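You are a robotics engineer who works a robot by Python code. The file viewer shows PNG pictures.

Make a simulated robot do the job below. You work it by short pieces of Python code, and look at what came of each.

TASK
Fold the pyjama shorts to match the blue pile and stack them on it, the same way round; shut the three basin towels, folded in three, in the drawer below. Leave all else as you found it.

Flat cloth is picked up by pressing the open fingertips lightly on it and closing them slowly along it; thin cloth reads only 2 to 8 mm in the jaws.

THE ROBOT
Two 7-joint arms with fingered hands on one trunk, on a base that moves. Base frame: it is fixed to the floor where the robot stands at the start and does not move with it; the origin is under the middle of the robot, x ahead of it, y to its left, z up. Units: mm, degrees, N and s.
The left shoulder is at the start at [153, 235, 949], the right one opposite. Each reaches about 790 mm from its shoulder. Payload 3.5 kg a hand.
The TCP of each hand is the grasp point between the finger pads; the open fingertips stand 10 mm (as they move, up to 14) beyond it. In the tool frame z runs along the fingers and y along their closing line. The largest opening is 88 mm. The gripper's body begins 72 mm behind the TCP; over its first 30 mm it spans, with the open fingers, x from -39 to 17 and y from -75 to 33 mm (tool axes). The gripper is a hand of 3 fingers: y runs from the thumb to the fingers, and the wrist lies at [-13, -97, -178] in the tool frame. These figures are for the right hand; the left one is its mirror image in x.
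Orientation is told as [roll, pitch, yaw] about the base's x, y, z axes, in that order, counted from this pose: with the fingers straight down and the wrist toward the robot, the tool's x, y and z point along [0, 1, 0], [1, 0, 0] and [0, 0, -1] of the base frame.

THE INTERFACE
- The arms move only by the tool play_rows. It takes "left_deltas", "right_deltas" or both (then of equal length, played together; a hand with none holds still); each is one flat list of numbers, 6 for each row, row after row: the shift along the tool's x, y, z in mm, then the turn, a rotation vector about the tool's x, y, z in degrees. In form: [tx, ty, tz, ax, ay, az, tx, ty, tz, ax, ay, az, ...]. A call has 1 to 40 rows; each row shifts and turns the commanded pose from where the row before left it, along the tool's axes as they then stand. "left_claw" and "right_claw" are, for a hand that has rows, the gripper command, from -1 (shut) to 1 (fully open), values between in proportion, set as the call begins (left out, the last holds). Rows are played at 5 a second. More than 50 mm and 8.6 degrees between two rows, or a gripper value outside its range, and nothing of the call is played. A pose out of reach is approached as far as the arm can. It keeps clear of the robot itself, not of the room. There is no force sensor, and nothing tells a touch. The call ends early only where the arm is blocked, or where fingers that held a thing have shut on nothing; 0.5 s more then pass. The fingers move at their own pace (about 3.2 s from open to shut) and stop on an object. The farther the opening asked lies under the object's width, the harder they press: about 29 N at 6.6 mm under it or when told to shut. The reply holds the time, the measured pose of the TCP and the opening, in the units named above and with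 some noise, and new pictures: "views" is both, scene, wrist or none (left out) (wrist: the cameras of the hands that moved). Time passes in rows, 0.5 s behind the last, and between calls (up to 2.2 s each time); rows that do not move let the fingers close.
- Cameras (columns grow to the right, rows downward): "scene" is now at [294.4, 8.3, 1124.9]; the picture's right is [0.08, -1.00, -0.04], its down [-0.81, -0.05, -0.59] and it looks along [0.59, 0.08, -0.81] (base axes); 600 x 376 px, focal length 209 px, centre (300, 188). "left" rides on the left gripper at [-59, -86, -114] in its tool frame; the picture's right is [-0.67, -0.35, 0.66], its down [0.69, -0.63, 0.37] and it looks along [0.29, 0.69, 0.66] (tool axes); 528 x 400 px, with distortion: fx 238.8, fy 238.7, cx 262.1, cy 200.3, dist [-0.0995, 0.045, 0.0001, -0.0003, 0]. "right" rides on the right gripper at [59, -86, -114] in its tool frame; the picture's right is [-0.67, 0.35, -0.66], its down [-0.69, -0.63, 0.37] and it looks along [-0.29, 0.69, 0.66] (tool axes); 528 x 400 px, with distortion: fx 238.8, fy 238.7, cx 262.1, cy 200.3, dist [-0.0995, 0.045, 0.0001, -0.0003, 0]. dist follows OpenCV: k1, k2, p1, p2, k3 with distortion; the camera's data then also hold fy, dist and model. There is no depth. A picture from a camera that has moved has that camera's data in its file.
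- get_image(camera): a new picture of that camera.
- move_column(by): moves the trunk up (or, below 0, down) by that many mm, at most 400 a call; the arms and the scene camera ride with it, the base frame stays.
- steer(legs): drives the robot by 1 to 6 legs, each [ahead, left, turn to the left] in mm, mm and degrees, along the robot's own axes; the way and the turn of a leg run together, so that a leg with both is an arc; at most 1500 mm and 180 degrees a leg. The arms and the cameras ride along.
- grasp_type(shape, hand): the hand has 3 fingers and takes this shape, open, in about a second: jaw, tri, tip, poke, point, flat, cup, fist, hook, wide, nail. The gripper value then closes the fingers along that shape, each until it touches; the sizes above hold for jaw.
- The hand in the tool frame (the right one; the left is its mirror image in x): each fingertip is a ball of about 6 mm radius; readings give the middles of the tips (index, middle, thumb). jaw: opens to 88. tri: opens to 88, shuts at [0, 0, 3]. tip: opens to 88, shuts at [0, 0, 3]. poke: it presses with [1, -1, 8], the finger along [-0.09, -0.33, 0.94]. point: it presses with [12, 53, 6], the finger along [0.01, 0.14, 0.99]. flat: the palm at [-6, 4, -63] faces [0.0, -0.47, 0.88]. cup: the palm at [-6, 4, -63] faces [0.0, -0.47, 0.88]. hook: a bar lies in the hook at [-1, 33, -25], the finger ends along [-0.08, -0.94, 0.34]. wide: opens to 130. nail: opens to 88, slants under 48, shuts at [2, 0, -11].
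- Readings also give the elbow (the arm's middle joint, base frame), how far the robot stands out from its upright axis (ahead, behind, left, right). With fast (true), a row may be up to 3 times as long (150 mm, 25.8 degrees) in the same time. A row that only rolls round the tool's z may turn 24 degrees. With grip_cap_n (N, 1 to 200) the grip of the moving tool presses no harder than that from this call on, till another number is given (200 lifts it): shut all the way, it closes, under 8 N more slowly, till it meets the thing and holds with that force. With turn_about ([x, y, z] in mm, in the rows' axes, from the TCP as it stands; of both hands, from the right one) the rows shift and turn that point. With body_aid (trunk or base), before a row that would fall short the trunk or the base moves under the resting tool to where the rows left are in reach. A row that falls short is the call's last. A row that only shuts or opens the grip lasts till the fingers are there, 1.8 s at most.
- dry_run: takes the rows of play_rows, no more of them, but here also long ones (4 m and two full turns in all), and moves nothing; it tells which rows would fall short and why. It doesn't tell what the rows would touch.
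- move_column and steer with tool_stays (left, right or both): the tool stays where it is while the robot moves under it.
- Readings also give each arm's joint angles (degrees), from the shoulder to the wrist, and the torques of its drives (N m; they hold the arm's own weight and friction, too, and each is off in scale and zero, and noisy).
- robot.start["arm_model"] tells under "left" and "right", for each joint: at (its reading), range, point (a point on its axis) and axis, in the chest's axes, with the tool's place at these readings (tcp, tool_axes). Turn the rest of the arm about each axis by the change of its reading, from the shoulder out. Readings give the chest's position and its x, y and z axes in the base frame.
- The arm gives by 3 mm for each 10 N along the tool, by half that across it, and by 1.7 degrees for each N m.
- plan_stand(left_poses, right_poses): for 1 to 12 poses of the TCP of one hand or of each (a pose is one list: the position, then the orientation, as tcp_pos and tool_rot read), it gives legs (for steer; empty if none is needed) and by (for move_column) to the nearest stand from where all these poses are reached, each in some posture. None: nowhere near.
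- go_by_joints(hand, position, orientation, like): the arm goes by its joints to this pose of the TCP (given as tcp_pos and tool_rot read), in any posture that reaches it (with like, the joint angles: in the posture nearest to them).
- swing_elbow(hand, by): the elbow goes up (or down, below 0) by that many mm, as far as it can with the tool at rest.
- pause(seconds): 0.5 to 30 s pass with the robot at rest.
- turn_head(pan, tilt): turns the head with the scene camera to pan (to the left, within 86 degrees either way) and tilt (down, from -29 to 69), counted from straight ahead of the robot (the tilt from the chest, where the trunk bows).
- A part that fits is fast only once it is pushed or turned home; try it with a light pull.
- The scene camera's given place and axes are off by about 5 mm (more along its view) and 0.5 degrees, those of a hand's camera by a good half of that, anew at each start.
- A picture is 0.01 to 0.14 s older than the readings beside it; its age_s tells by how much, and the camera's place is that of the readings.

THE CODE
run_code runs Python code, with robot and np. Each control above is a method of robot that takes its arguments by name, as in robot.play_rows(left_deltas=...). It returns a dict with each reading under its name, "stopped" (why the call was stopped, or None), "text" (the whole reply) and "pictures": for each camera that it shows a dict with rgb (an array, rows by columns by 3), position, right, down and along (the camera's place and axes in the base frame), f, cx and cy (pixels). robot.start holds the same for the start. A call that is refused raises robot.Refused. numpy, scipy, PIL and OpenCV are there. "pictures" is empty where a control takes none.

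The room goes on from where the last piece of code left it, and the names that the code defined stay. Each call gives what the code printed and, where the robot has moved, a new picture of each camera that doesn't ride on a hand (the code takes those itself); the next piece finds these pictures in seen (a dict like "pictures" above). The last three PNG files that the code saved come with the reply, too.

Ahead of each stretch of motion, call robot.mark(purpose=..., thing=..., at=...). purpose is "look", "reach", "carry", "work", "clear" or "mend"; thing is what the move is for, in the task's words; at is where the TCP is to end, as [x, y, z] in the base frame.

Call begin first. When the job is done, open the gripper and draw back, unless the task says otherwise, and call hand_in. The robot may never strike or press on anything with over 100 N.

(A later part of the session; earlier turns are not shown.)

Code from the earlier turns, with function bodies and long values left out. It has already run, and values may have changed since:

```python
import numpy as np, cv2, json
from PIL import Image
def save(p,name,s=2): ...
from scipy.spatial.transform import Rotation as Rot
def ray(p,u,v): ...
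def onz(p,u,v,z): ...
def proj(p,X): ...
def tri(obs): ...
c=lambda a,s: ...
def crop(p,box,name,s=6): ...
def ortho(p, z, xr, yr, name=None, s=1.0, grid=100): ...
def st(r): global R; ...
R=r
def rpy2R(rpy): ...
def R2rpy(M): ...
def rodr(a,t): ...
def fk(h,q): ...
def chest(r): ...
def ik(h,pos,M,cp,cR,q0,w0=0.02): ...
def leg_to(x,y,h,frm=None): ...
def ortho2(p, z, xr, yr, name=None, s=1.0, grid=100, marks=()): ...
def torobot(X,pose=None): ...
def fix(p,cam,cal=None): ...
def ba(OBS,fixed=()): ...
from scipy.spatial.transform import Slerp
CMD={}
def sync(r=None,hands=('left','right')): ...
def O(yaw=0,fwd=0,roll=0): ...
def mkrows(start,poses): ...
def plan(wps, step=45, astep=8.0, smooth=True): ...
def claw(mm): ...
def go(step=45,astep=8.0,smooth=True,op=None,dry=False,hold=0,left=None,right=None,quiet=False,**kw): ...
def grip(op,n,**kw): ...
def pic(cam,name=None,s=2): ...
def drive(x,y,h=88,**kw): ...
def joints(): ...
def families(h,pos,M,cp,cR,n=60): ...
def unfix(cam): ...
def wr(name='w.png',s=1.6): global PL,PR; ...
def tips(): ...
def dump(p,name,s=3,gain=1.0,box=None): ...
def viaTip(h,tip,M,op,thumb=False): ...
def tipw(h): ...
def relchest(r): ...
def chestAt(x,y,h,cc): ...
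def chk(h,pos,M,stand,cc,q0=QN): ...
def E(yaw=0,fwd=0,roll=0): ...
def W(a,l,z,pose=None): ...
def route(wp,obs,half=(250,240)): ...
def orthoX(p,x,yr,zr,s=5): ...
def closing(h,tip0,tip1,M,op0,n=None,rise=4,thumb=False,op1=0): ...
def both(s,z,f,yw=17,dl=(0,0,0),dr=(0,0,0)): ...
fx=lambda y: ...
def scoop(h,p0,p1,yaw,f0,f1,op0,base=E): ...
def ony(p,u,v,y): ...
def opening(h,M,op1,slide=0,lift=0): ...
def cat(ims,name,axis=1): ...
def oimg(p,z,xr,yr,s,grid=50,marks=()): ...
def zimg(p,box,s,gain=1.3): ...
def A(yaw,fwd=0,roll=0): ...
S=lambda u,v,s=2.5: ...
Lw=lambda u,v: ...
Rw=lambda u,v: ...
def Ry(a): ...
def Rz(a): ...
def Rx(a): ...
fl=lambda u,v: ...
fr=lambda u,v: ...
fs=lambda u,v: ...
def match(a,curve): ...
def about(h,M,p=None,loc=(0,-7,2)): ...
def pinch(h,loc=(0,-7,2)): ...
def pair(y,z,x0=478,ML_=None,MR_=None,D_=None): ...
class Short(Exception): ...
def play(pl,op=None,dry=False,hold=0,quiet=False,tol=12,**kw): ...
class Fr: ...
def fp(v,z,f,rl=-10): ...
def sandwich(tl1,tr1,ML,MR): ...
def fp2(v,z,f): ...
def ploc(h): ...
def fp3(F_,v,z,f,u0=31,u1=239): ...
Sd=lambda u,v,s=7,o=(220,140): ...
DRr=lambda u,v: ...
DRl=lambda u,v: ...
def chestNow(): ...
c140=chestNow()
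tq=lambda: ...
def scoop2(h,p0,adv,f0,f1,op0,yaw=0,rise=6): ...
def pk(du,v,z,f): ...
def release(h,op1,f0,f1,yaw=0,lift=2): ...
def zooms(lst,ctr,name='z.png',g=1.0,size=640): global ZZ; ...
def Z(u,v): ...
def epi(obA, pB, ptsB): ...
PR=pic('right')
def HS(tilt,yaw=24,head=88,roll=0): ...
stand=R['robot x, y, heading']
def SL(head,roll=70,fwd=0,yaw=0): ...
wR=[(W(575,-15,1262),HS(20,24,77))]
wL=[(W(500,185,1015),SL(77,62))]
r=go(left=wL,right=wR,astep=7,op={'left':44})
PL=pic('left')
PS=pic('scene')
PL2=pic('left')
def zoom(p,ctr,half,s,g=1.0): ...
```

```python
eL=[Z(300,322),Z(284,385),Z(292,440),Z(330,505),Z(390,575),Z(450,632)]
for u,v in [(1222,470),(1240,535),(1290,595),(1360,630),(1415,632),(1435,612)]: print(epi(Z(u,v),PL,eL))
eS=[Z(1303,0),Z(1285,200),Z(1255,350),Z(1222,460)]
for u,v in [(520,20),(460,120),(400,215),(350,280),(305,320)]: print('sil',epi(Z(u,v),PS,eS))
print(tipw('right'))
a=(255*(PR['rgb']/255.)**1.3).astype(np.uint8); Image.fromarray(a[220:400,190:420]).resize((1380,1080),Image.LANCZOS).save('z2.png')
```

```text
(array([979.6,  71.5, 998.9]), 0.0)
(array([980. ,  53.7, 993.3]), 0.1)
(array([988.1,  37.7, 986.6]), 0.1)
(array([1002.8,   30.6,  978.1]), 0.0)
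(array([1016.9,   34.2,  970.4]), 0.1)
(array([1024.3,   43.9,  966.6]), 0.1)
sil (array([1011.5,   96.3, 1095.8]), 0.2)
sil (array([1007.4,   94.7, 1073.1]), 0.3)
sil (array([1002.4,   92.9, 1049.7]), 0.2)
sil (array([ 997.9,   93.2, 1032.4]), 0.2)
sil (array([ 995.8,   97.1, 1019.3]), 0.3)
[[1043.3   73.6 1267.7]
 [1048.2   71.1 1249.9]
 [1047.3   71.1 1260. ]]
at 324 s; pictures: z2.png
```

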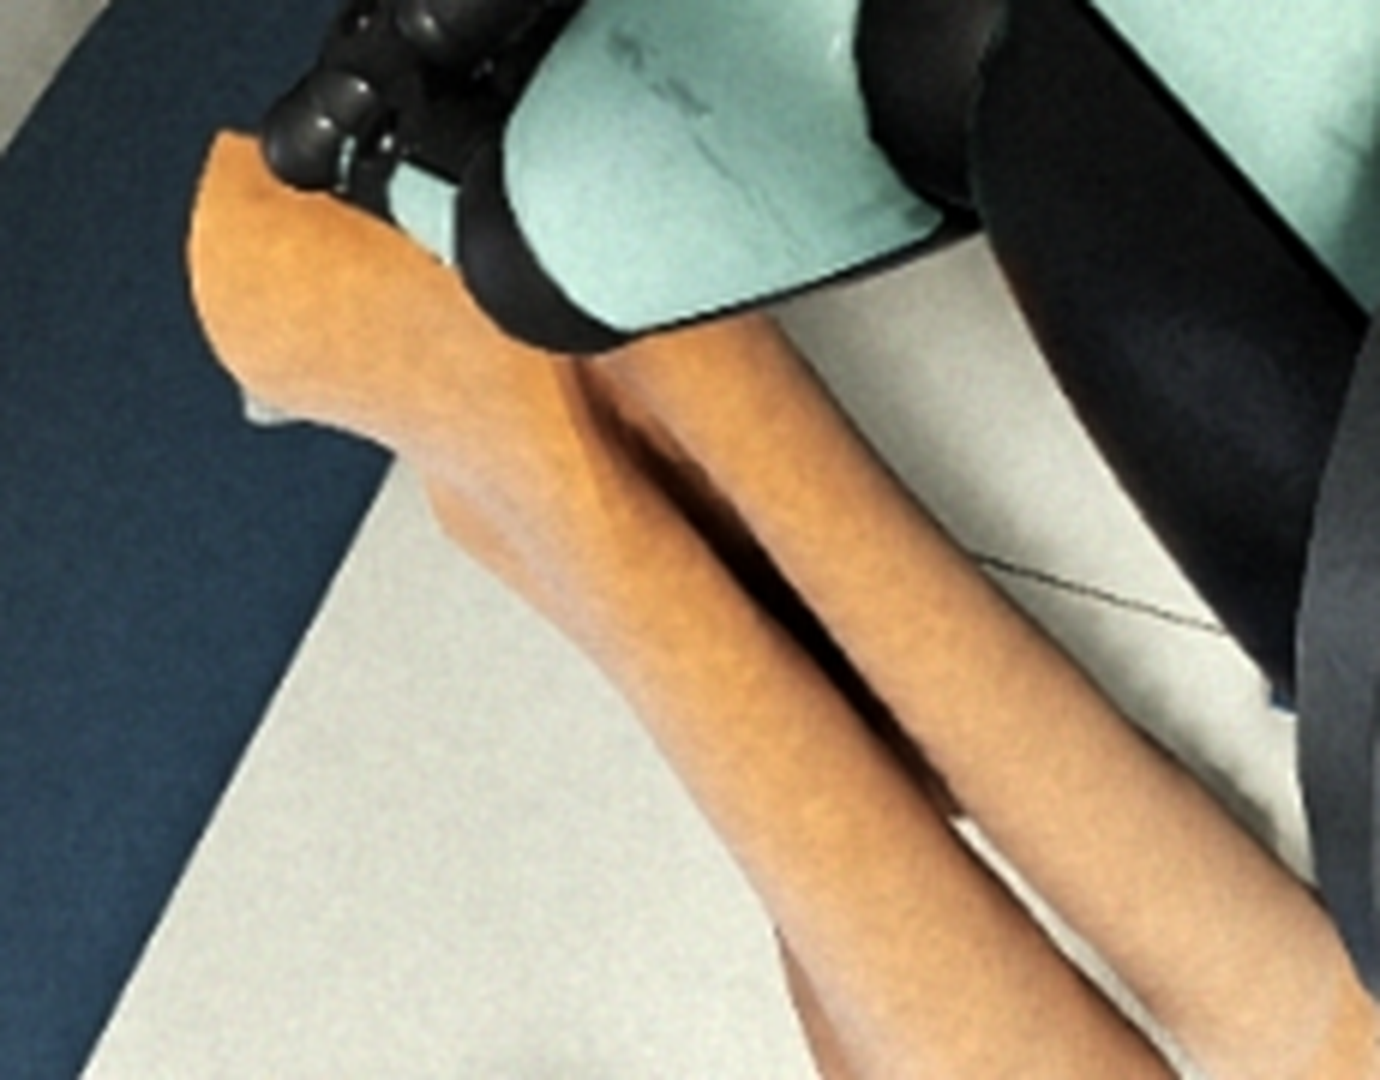

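```python
wR=[(np.array([1040,60,1285.]),HS(20,24,157))]
go(right=wR,dry=True,astep=7)
r=go(right=wR,astep=7,hold=2); joints(); tips()
PS=pic('scene','s.png',2.5); wr('w.png')
```

```text
DRY 12 every row is in reach
right fingertips at the last pose, as now bent (base frame): [[1038.0, 58.0, 1290.0], [1041.0, 62.0, 1272.0], [1042.0, 61.0, 1283.0]]
t: 328.8 | stopped: None | left_tcp_pos: [833.3, 44.3, 1015.5] | left_tool_rot: [-62.2, 0.1, 77.0] | left_opening: 43.4 | right_tcp_pos: [1039.6, 59.6, 1284.7] | right_tool_rot: [71.8, 8.2, 89.5] | right_opening: 0.0 | robot x, y, heading: [899.7, -484.0, 76.8]
[[27.4, 46.6, 4.6, 119.5, 98.4, -73.0, 76.6], [86.7, 16.8, 10.6, 83.8, 102.0, -116.6, 109.3]] [[505.0, -202.0, 927.0], [1215.0, -163.0, 1087.0]] [-199.0, 256.0]
tips [[-4.7, 26.5, 2.6], [9.6, 27.2, 3.3], [0.4, -29.1, 2.2]] [[5.4, -2.1, 0.4], [-11.9, 4.7, 2.6], [-0.5, 1.5, -1.3]]
at 329 s; pictures: scene, s.png, w.png
```

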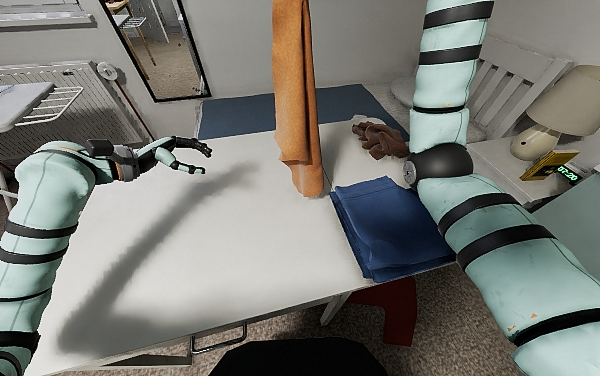

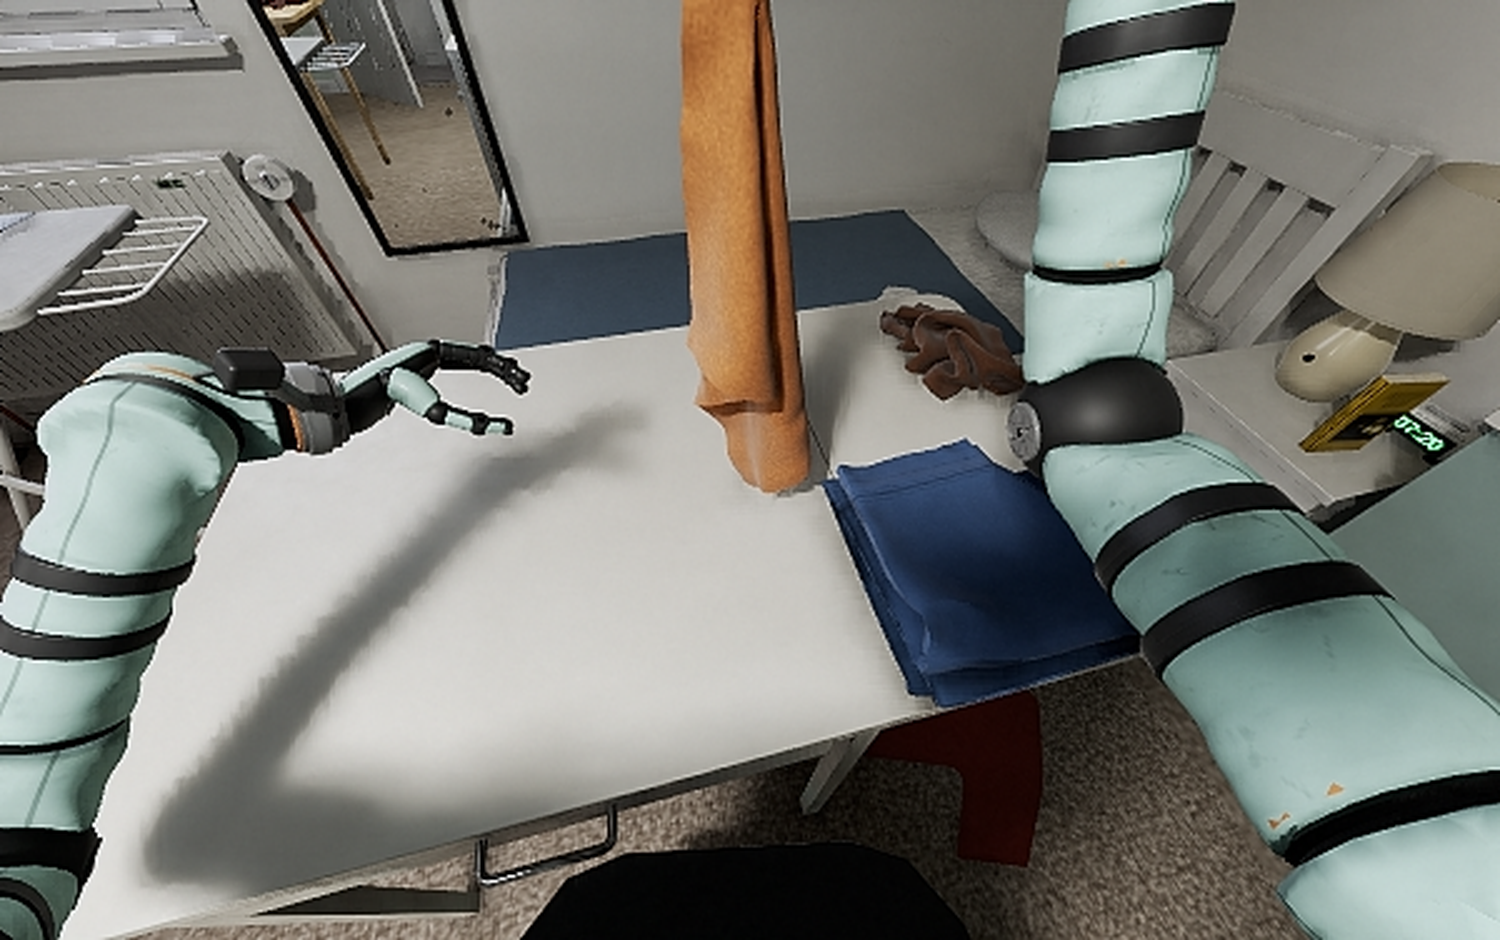

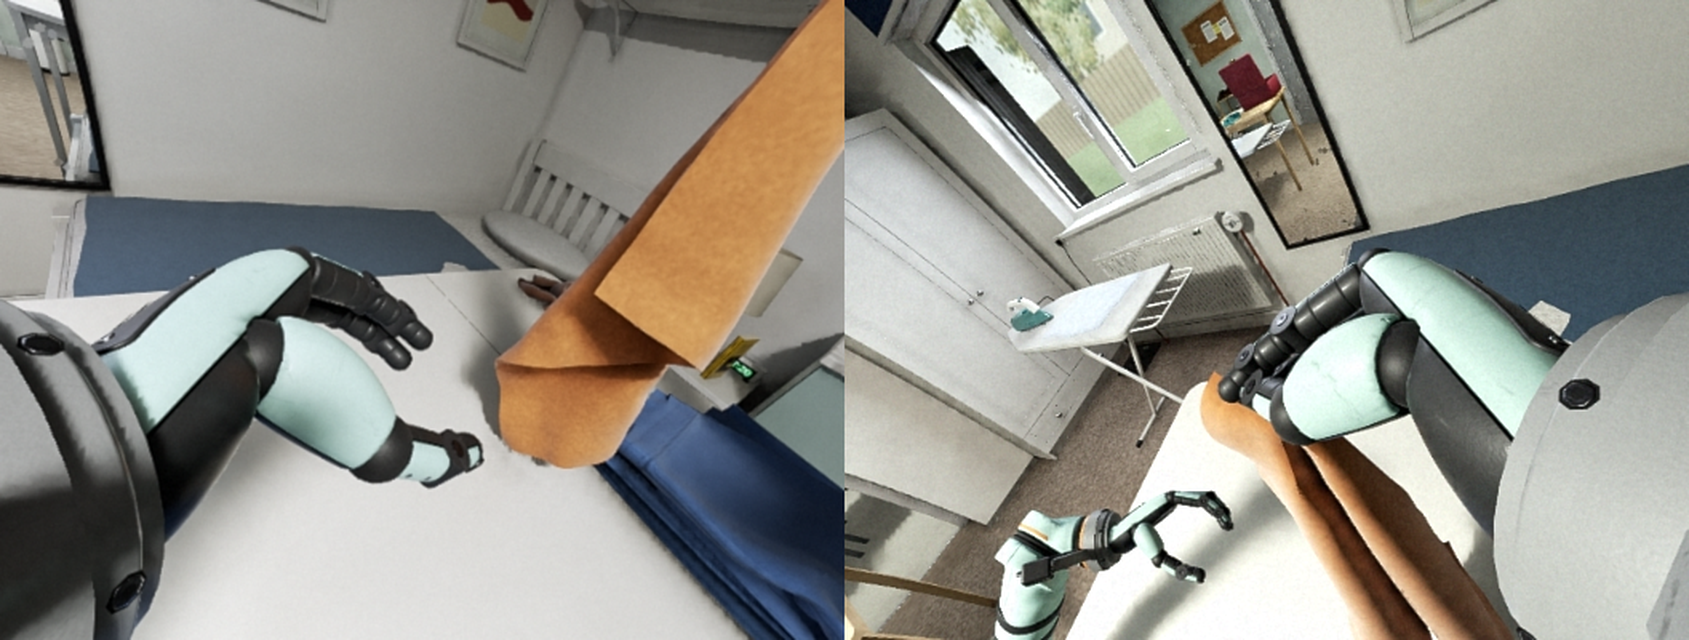

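```python
seq=[pic('left') for _ in range(5)]
PL=pic('left'); PS=pic('scene'); PR=pic('right')
zooms([(PL,90),(PS,45)],(1000,35,1020),size=900)
Image.fromarray(np.hstack([np.asarray(Image.fromarray(p_['rgb'][155:215,345:405].astype(np.uint8)).resize((300,300),Image.LANCZOS)) for p_ in seq+[PL]])).save('z2.png')
```

```text
at 329 s; pictures: z.png, z2.png
```

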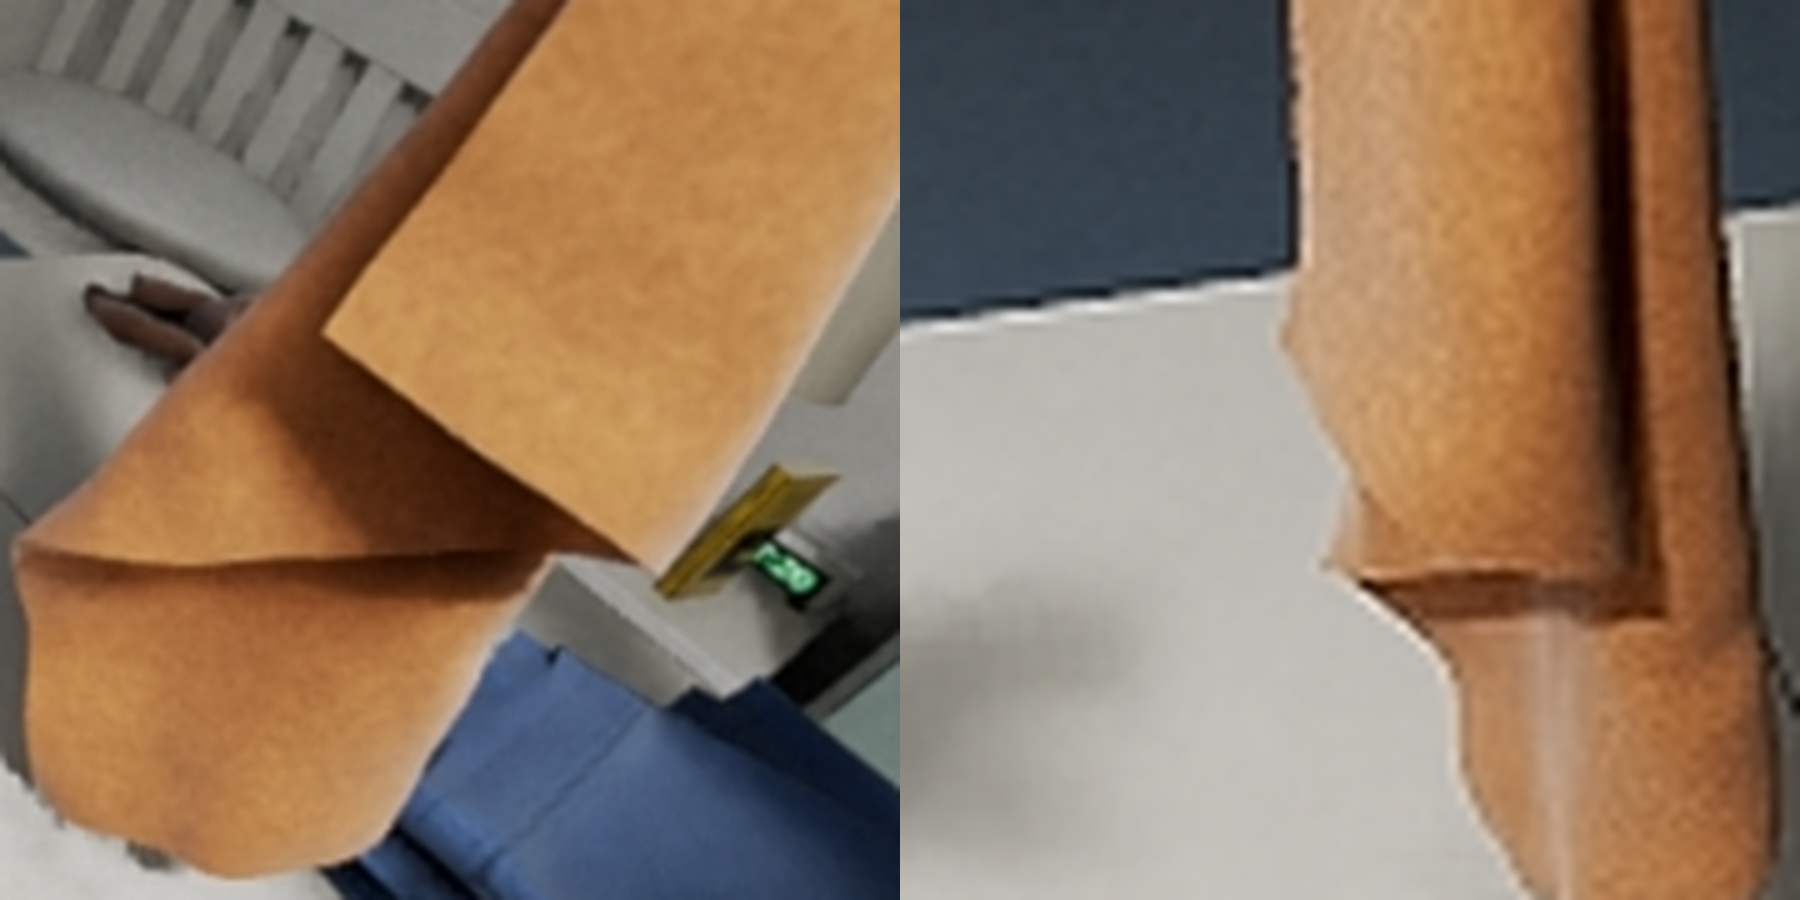

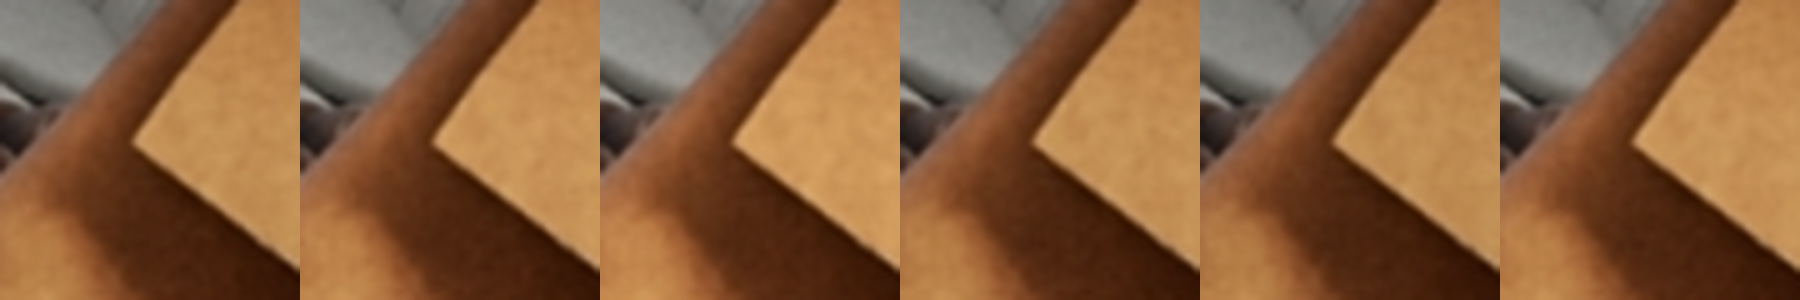

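```python
print('corner',tri([Z(326,332),Z(1281,340)]))
eL=[Z(326,332),Z(450,432),Z(560,508),Z(655,570)]
for u,v in [(1315,405),(1350,480),(1400,545),(1450,566),(1540,568)]: print('long',epi(Z(u,v),PL,eL))
eS=[Z(1281,340),Z(1302,265),Z(1298,130),Z(1290,0)]
for u,v in [(380,250),(470,125),(555,10)]: print('short',epi(Z(u,v),PS,eS))
print('2nd fold',tri([Z(15,545),Z(1322,567)]))
eB=[Z(1322,567),Z(1400,605),Z(1480,618),Z(1660,612)]
for u,v in [(150,566),(330,560),(500,550)]: print('2nd edge',epi(Z(u,v),PS,eB))
print(PL['position'],PS['position'])
```

```text
corner (array([ 992. ,   69.4, 1027.3]), [0.2, 0.2])
long (array([ 995.2,   47.7, 1025. ]), 0.1)
long (array([ 997.1,   20.8, 1024.7]), 0.0)
long (array([1002.9,   -1. , 1023.8]), 0.1)
long (array([1012.1,   -7.1, 1020.9]), 0.0)
long (array([1032.6,   -4.4, 1013.1]), 0.1)
short (array([ 998.8,   71.6, 1046.3]), 0.2)
short (array([1000.4,   70.7, 1077.2]), 0.1)
short (array([1000.8,   69. , 1102.4]), 0.2)
2nd fold (array([1003.3,  116.6,  913.8]), [0.1, 0.1])
2nd edge (array([1005.2,   79.1,  941.1]), 0.1)
2nd edge (array([992. ,  39.2, 985.1]), 0.3)
2nd edge (array([ 988.3,   12.1, 1012.4]), 2.2)
[ 741.46  -23.85 1122.28] [ 938.52 -326.62 1320.34]
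at 329 s; pictures: none, as the robot has not moved
```

```python
ML=SL(77,75,0,-30); print(ML.round(2))
P=np.array([997,53,1042.])
pre=P-ML[:,2]*55
go(left=[(pre,ML),(P,ML)],dry=True)
robot.mark(purpose='reach',thing='orange basin towel, second corner',at=[float(x) for x in P])
r=go(left=[(pre,ML)],step=30,astep=7,op={'left':32}); joints(); print(tipw('left'))
PL=pic('left'); PS=pic('scene'); PR=pic('right')
zooms([(PL,100),(PS,45),(PR,60)],(992,60,1035),size=640)
```

```text
[[-0.19  0.68  0.71]
 [ 0.18  0.73 -0.66]
 [-0.97  0.   -0.26]]
DRY 6 every row is in reach
left fingertips at the last pose, as now bent (base frame): [[1018.0, 69.0, 1047.0], [1016.0, 72.0, 1033.0], [979.0, 29.0, 1042.0]]
t: 331.0 | stopped: None | left_tcp_pos: [957.8, 87.6, 1057.8] | left_tool_rot: [-75.1, -0.2, 46.8] | left_opening: 30.7 | right_tcp_pos: [1039.9, 58.9, 1285.1] | right_tool_rot: [71.7, 8.2, 89.4] | right_opening: 0.0 | robot x, y, heading: [899.7, -484.0, 76.8]
[[57.8, 31.4, -9.0, 78.1, 129.1, -86.5, 52.4], [86.5, 16.8, 10.6, 84.1, 102.0, -116.6, 109.4]] [[637.0, -95.0, 971.0], [1215.0, -164.0, 1087.0]] [-199.0, 256.0]
[[ 975.5   99.7 1061.6]
 [ 973.   103.7 1048.8]
 [ 944.9   69.  1056.6]]
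at 331 s; pictures: scene, z.png
```

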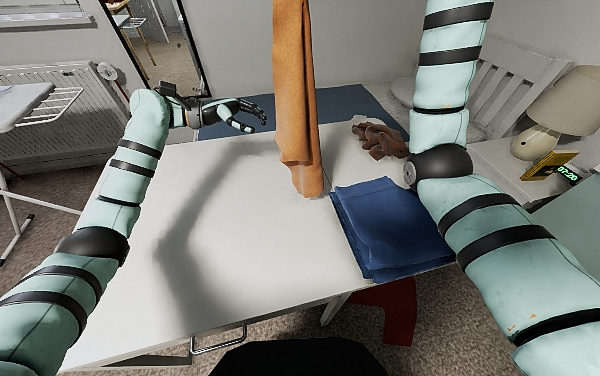

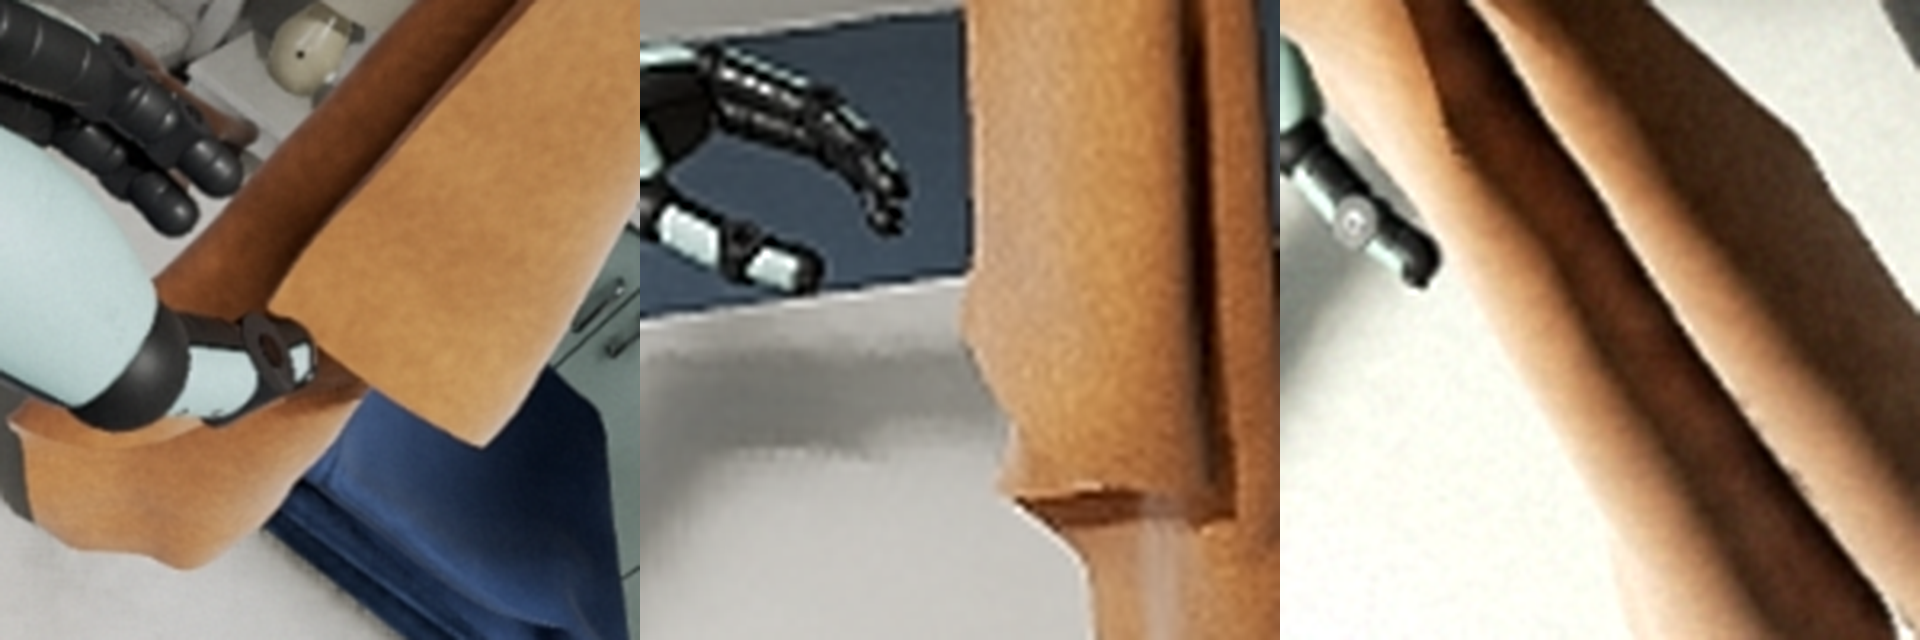

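```python
print(tri([Z(268,306),Z(962,322)]))
r=go(left=[(np.array([987,71,1046.]),ML),(np.array([992,56,1043.]),ML)],step=[11,7]); print(tipw('left'))
PLa=pic('left')
r=play({'left':[(np.array([992+5*k/6,56-3*k/6,1043.]),ML) for k in range(1,7)]},op={'left':0},hold=1); tips()
PL=pic('left'); PS=pic('scene')
zooms([(PLa,100),(PL,100),(PS,45)],(995,55,1040),size=640)
```

```text
(array([ 993.7,   72.2, 1026.8]), [0.8, 0.8])
t: 334.3 | stopped: None | left_tcp_pos: [992.1, 55.1, 1043.7] | left_tool_rot: [-75.0, -0.2, 47.0] | left_opening: 30.7 | right_tcp_pos: [1040.6, 59.4, 1284.8] | right_tool_rot: [71.8, 8.2, 89.4] | right_opening: 0.0 | robot x, y, heading: [899.7, -484.0, 76.8]
[[1009.8   67.3 1047.5]
 [1007.2   71.3 1034.7]
 [ 979.3   36.5 1042.5]]
t: 337.7 | stopped: None | left_tcp_pos: [997.1, 52.4, 1043.8] | left_tool_rot: [-75.0, -0.2, 47.0] | left_opening: 0.0 | right_tcp_pos: [1040.6, 59.5, 1284.8] | right_tool_rot: [71.8, 8.2, 89.4] | right_opening: 0.0 | robot x, y, heading: [899.7, -484.0, 76.8]
tips [[-6.3, 1.2, 2.5], [8.3, -0.5, 1.6], [1.3, -5.5, 2.5]] [[5.4, -2.1, 0.4], [-11.9, 4.7, 2.6], [-0.5, 1.5, -1.3]]
at 338 s; pictures: scene, z.png
```

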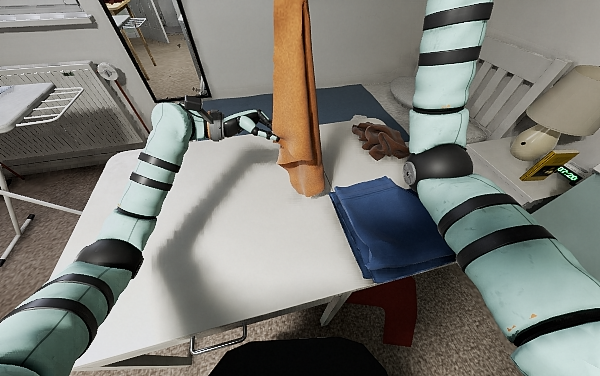

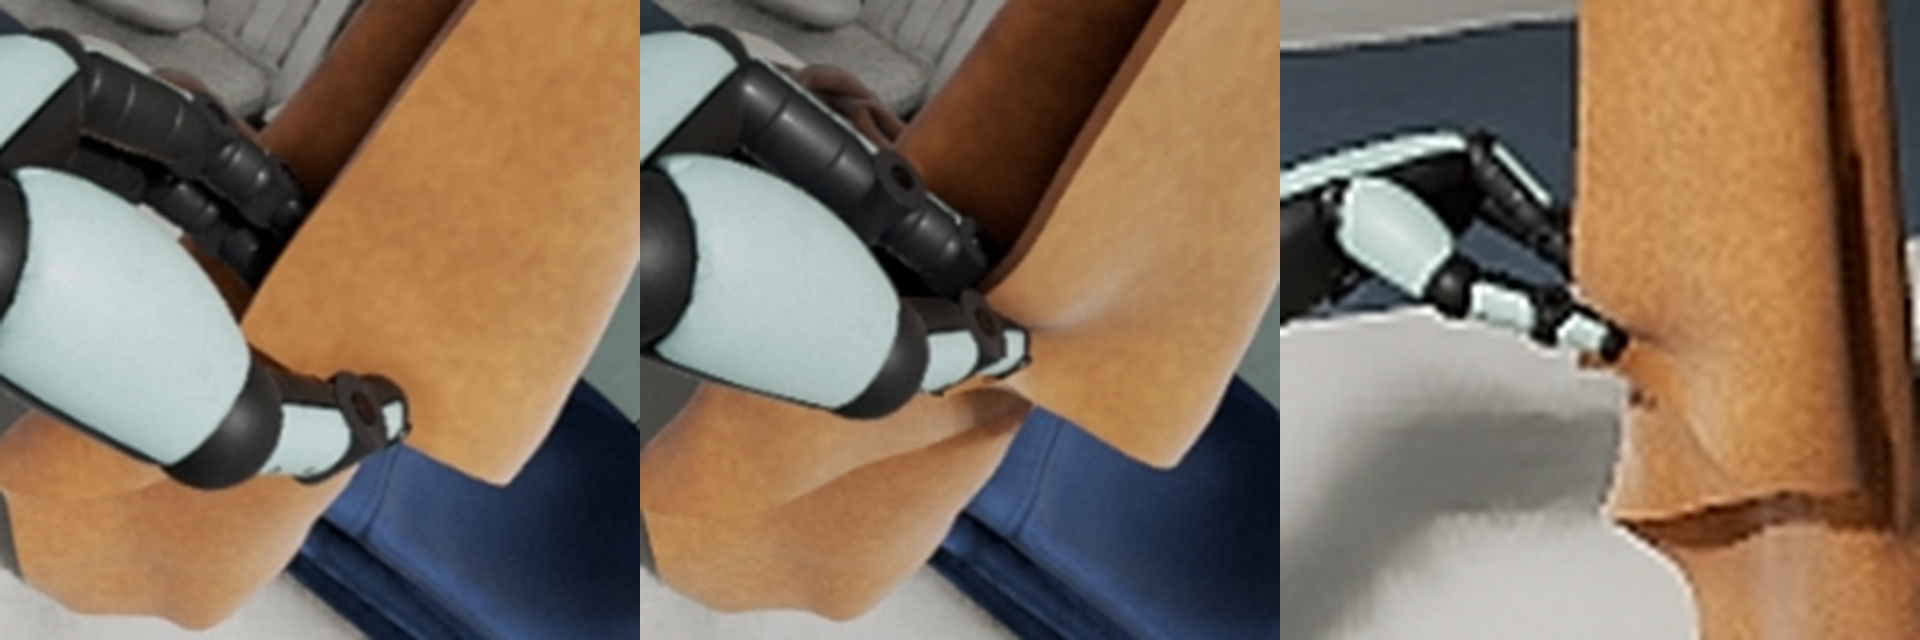

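```python
def spread(MLend,MRend,ctr,dist,head,n=4):
    pl0,ML0=CMD['left']; pr0,MR0=CMD['right']; c0_=(pl0+pr0)/2; d0=pr0-pl0; L0=np.linalg.norm(d0); d0=d0/L0
    d1=np.array([np.sin(np.radians(head)),-np.cos(np.radians(head)),0]); ang=np.arccos(d0@d1); wl=[];wr_=[]
    for k in range(1,n+1):
        t=k/n; d=(np.sin((1-t)*ang)*d0+np.sin(t*ang)*d1)/np.sin(ang); L=L0*(1-t)+dist*t-14*np.sin(np.pi*t); cc=c0_*(1-t)+np.array(ctr)*t
        sl=lambda a,b:Slerp([0,1],Rot.from_matrix([a,b]))(t).as_matrix()
        wl.append((cc-d*L/2,sl(ML0,MLend))); wr_.append((cc+d*L/2,sl(MR0,MRend)))
    return wl,wr_
MLe=SL(77,14,42); MRe=HS(20,24,92)
wl,wr_=spread(MLe,MRe,W(530,0,1225),243,77)
go(left=wl,right=wr_,dry=True,step=28,astep=6)
q=np.array(R['left_joint angles'])
for a in wl: q=chk('left',*a,stand,c140,q)
q=np.array(R['right_joint angles'])
for a in wr_: q=chk('right',*a,stand,c140,q)
```

```text
DRY 15 every row is in reach
left fingertips at the last pose, as now bent (base frame): [[909.0, 59.0, 1225.0], [894.0, 61.0, 1222.0], [902.0, 56.0, 1219.0]]
right fingertips at the last pose, as now bent (base frame): [[1137.0, 6.0, 1230.0], [1143.0, 4.0, 1212.0], [1142.0, 4.0, 1224.0]]
left [ 961.   57. 1077.] err 0 [ 53.  36.  -8. 104. 101. -80.  70.] elb [ 611. -107.  963.] wr [ 771.   43. 1148.]
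left [ 933.   59. 1120.] err 0 [ 57.  43.  -9. 117.  85. -88.  87.] elb [589. -95. 997.] wr [ 768.  -19. 1209.]
left [ 913.   60. 1170.] err 0 [  67.   47.  -14.  125.   75. -105.  102.] elb [ 589.  -76. 1049.] wr [ 789.  -76. 1255.]
left [ 902.   59. 1225.] err 0 [  81.   47.  -23.  127.   71. -129.  114.] elb [ 620.  -57. 1103.] wr [ 831. -120. 1287.]
right [1077.   44. 1281.] err 0 [  82.   20.    9.   97.   93. -118.  123.] elb [1239. -179. 1066.] wr [1217.  -91. 1338.]
right [1106.   29. 1269.] err 0 [  77.   23.    6.  110.   86. -125.  140.] elb [1259. -191. 1049.] wr [1203. -140. 1326.]
right [1128.   16. 1250.] err 0 [  74.   25.    0.  120.   80. -136.  159.] elb [1270. -199. 1038.] wr [1173. -173. 1307.]
right [1139.    5. 1225.] err 0 [  72.    9.    1.  127.   68. -161.  170.] elb [1192. -189. 1002.] wr [1130. -190. 1282.]
at 338 s; pictures: scene
```

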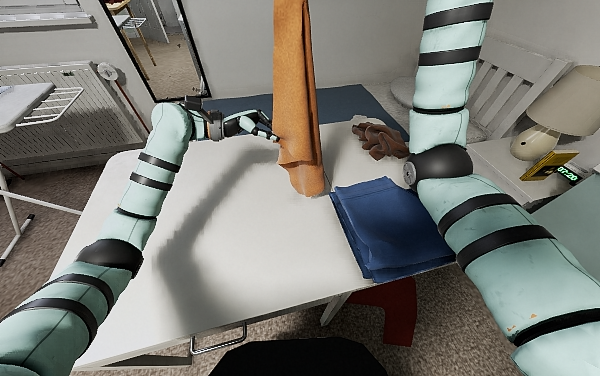

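```python
MRe=HS(18,24,98)
wl,wr_=spread(MLe,MRe,W(540,65,1235),243,77)
d=go(left=wl,right=wr_,dry=True,step=28,astep=6)
if 'every row' in d['text']:
    robot.mark(purpose='work',thing='orange basin towel',at=[float(x) for x in wl[-1][0]])
    r=go(left=wl,right=wr_,step=28,astep=6,hold=2); joints(); tips()
    PS=pic('scene','s.png',2.5); wr('w.png')
```

```text
DRY 15 every row is in reach
left fingertips at the last pose, as now bent (base frame): [[848.0, 84.0, 1235.0], [833.0, 86.0, 1232.0], [841.0, 81.0, 1229.0]]
right fingertips at the last pose, as now bent (base frame): [[1076.0, 30.0, 1240.0], [1081.0, 30.0, 1222.0], [1080.0, 28.0, 1234.0]]
t: 342.6 | stopped: None | left_tcp_pos: [840.5, 83.2, 1235.7] | left_tool_rot: [-18.8, -40.3, 89.4] | left_opening: 0.0 | right_tcp_pos: [1078.2, 28.3, 1235.5] | right_tool_rot: [73.2, 7.4, 30.8] | right_opening: 0.0 | robot x, y, heading: [899.7, -484.0, 76.8]
[[77.0, 61.7, -19.4, 126.7, 73.6, -112.2, 105.5], [75.9, 12.3, -8.2, 122.4, 64.7, -149.6, 171.0]] [[542.0, -85.0, 1126.0], [1198.0, -177.0, 1023.0]] [-199.0, 256.0]
tips [[-6.3, 1.2, 2.5], [8.3, -0.5, 1.6], [1.3, -5.5, 2.5]] [[5.4, -2.1, 0.4], [-11.9, 4.7, 2.6], [-0.5, 1.5, -1.3]]
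at 344 s; pictures: scene, s.png, w.png
```

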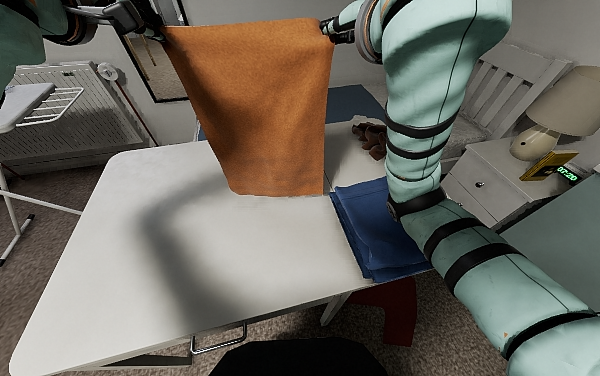

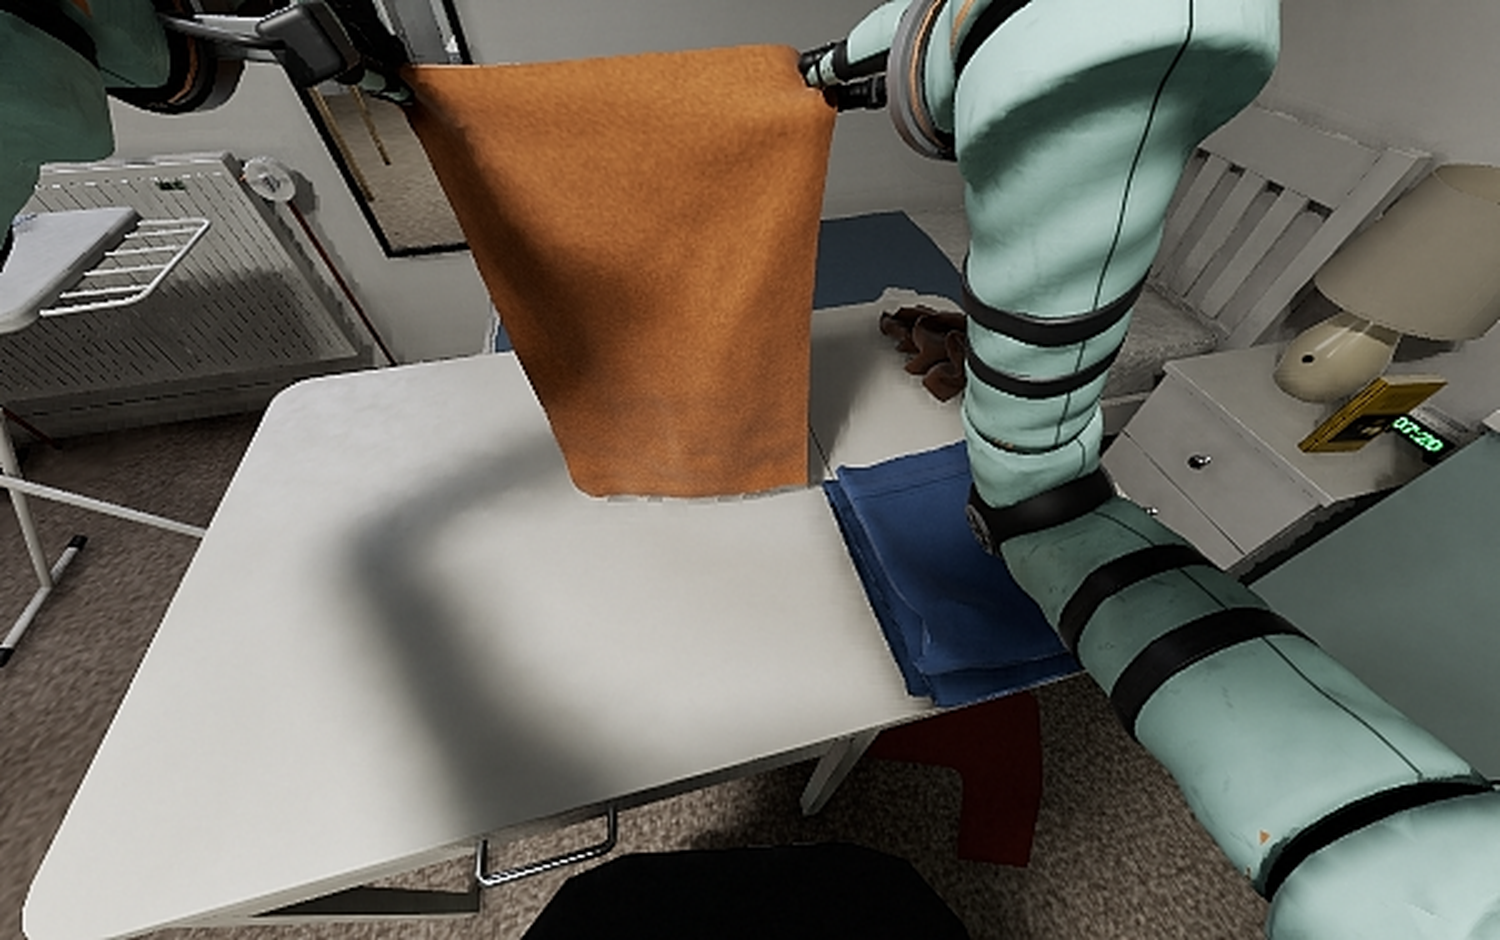

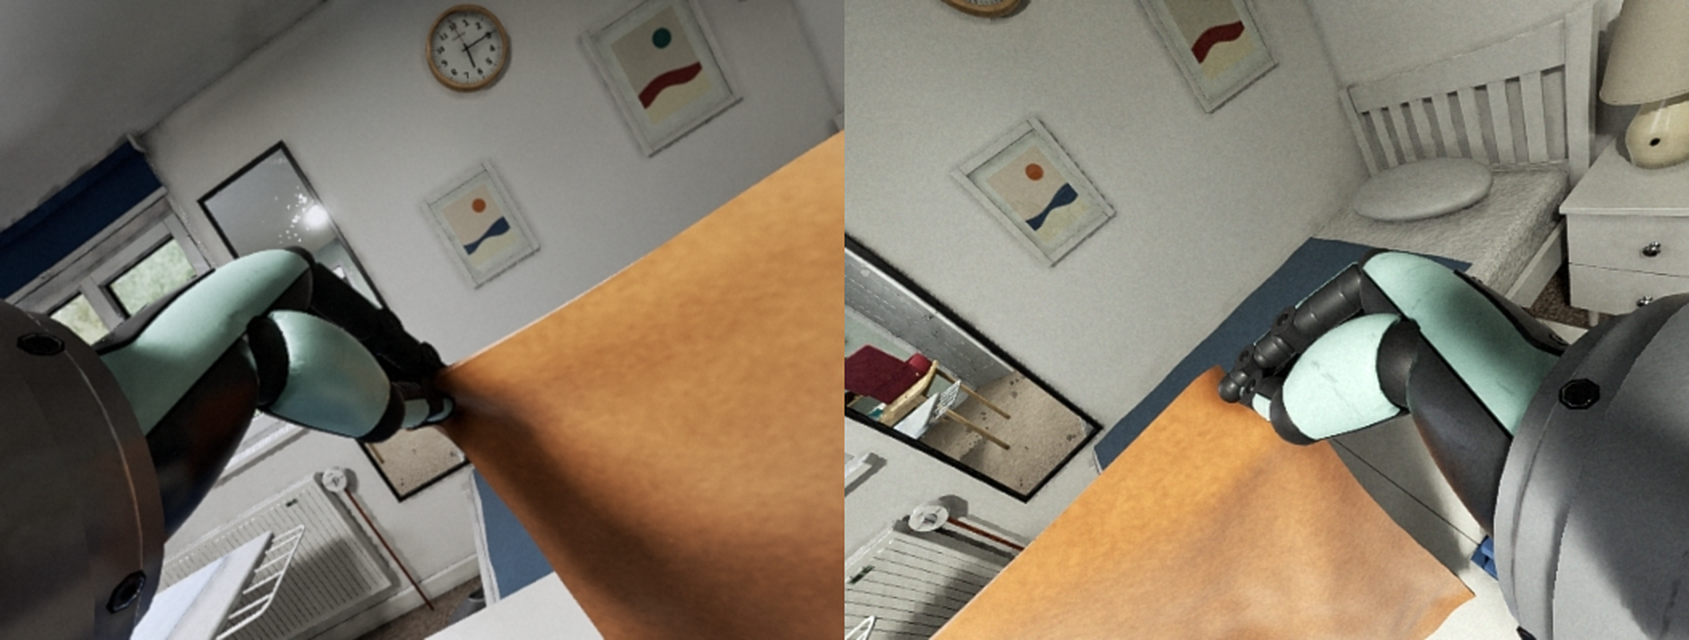

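```python
PS=pic('scene'); wr('w.png')
print('BR',tri([S(808,485),Rw(1475,596)]),'TR',tri([S(793,47),Rw(1216,367)]))
def onplane(ob,p0,n):
    o,d=ray(*ob); return o+d*((np.array(p0)-o)@n)/(d@n)
n_=np.array([np.cos(np.radians(77)),np.sin(np.radians(77)),0]); p0=(CMD['left'][0]+CMD['right'][0])/2+n_*8
for nm,uv in dict(BL=(585,493),BL2=(570,470),BM=(700,497),BR=(808,485),TL=(405,68),TM=(600,58),TR=(793,47),R1=(835,112),R2=(815,280),L1=(412,112),L2=(505,330)).items(): print(nm,torobot(onplane(S(*uv),p0,n_),R['robot x, y, heading']).round())
dump(PS,'d.png',6,1.2,(130,0,370,220))
```

```text
BR (array([1107.7,   12.6,  849.1]), [1.0, 1.0]) TR (array([1076. ,   49.8, 1241.7]), [2.5, 2.5])
BL [548. 172. 826.]
BL2 [548. 179. 869.]
BM [548.  37. 810.]
BR [549. -94. 826.]
TL [ 548.  181. 1236.]
TM [ 548.   67. 1240.]
TR [ 548.  -46. 1245.]
R1 [ 548.  -76. 1212.]
R2 [ 548.  -75. 1096.]
L1 [ 548.  188. 1214.]
L2 [ 548.  186. 1055.]
at 345 s; pictures: w.png, d.png
```

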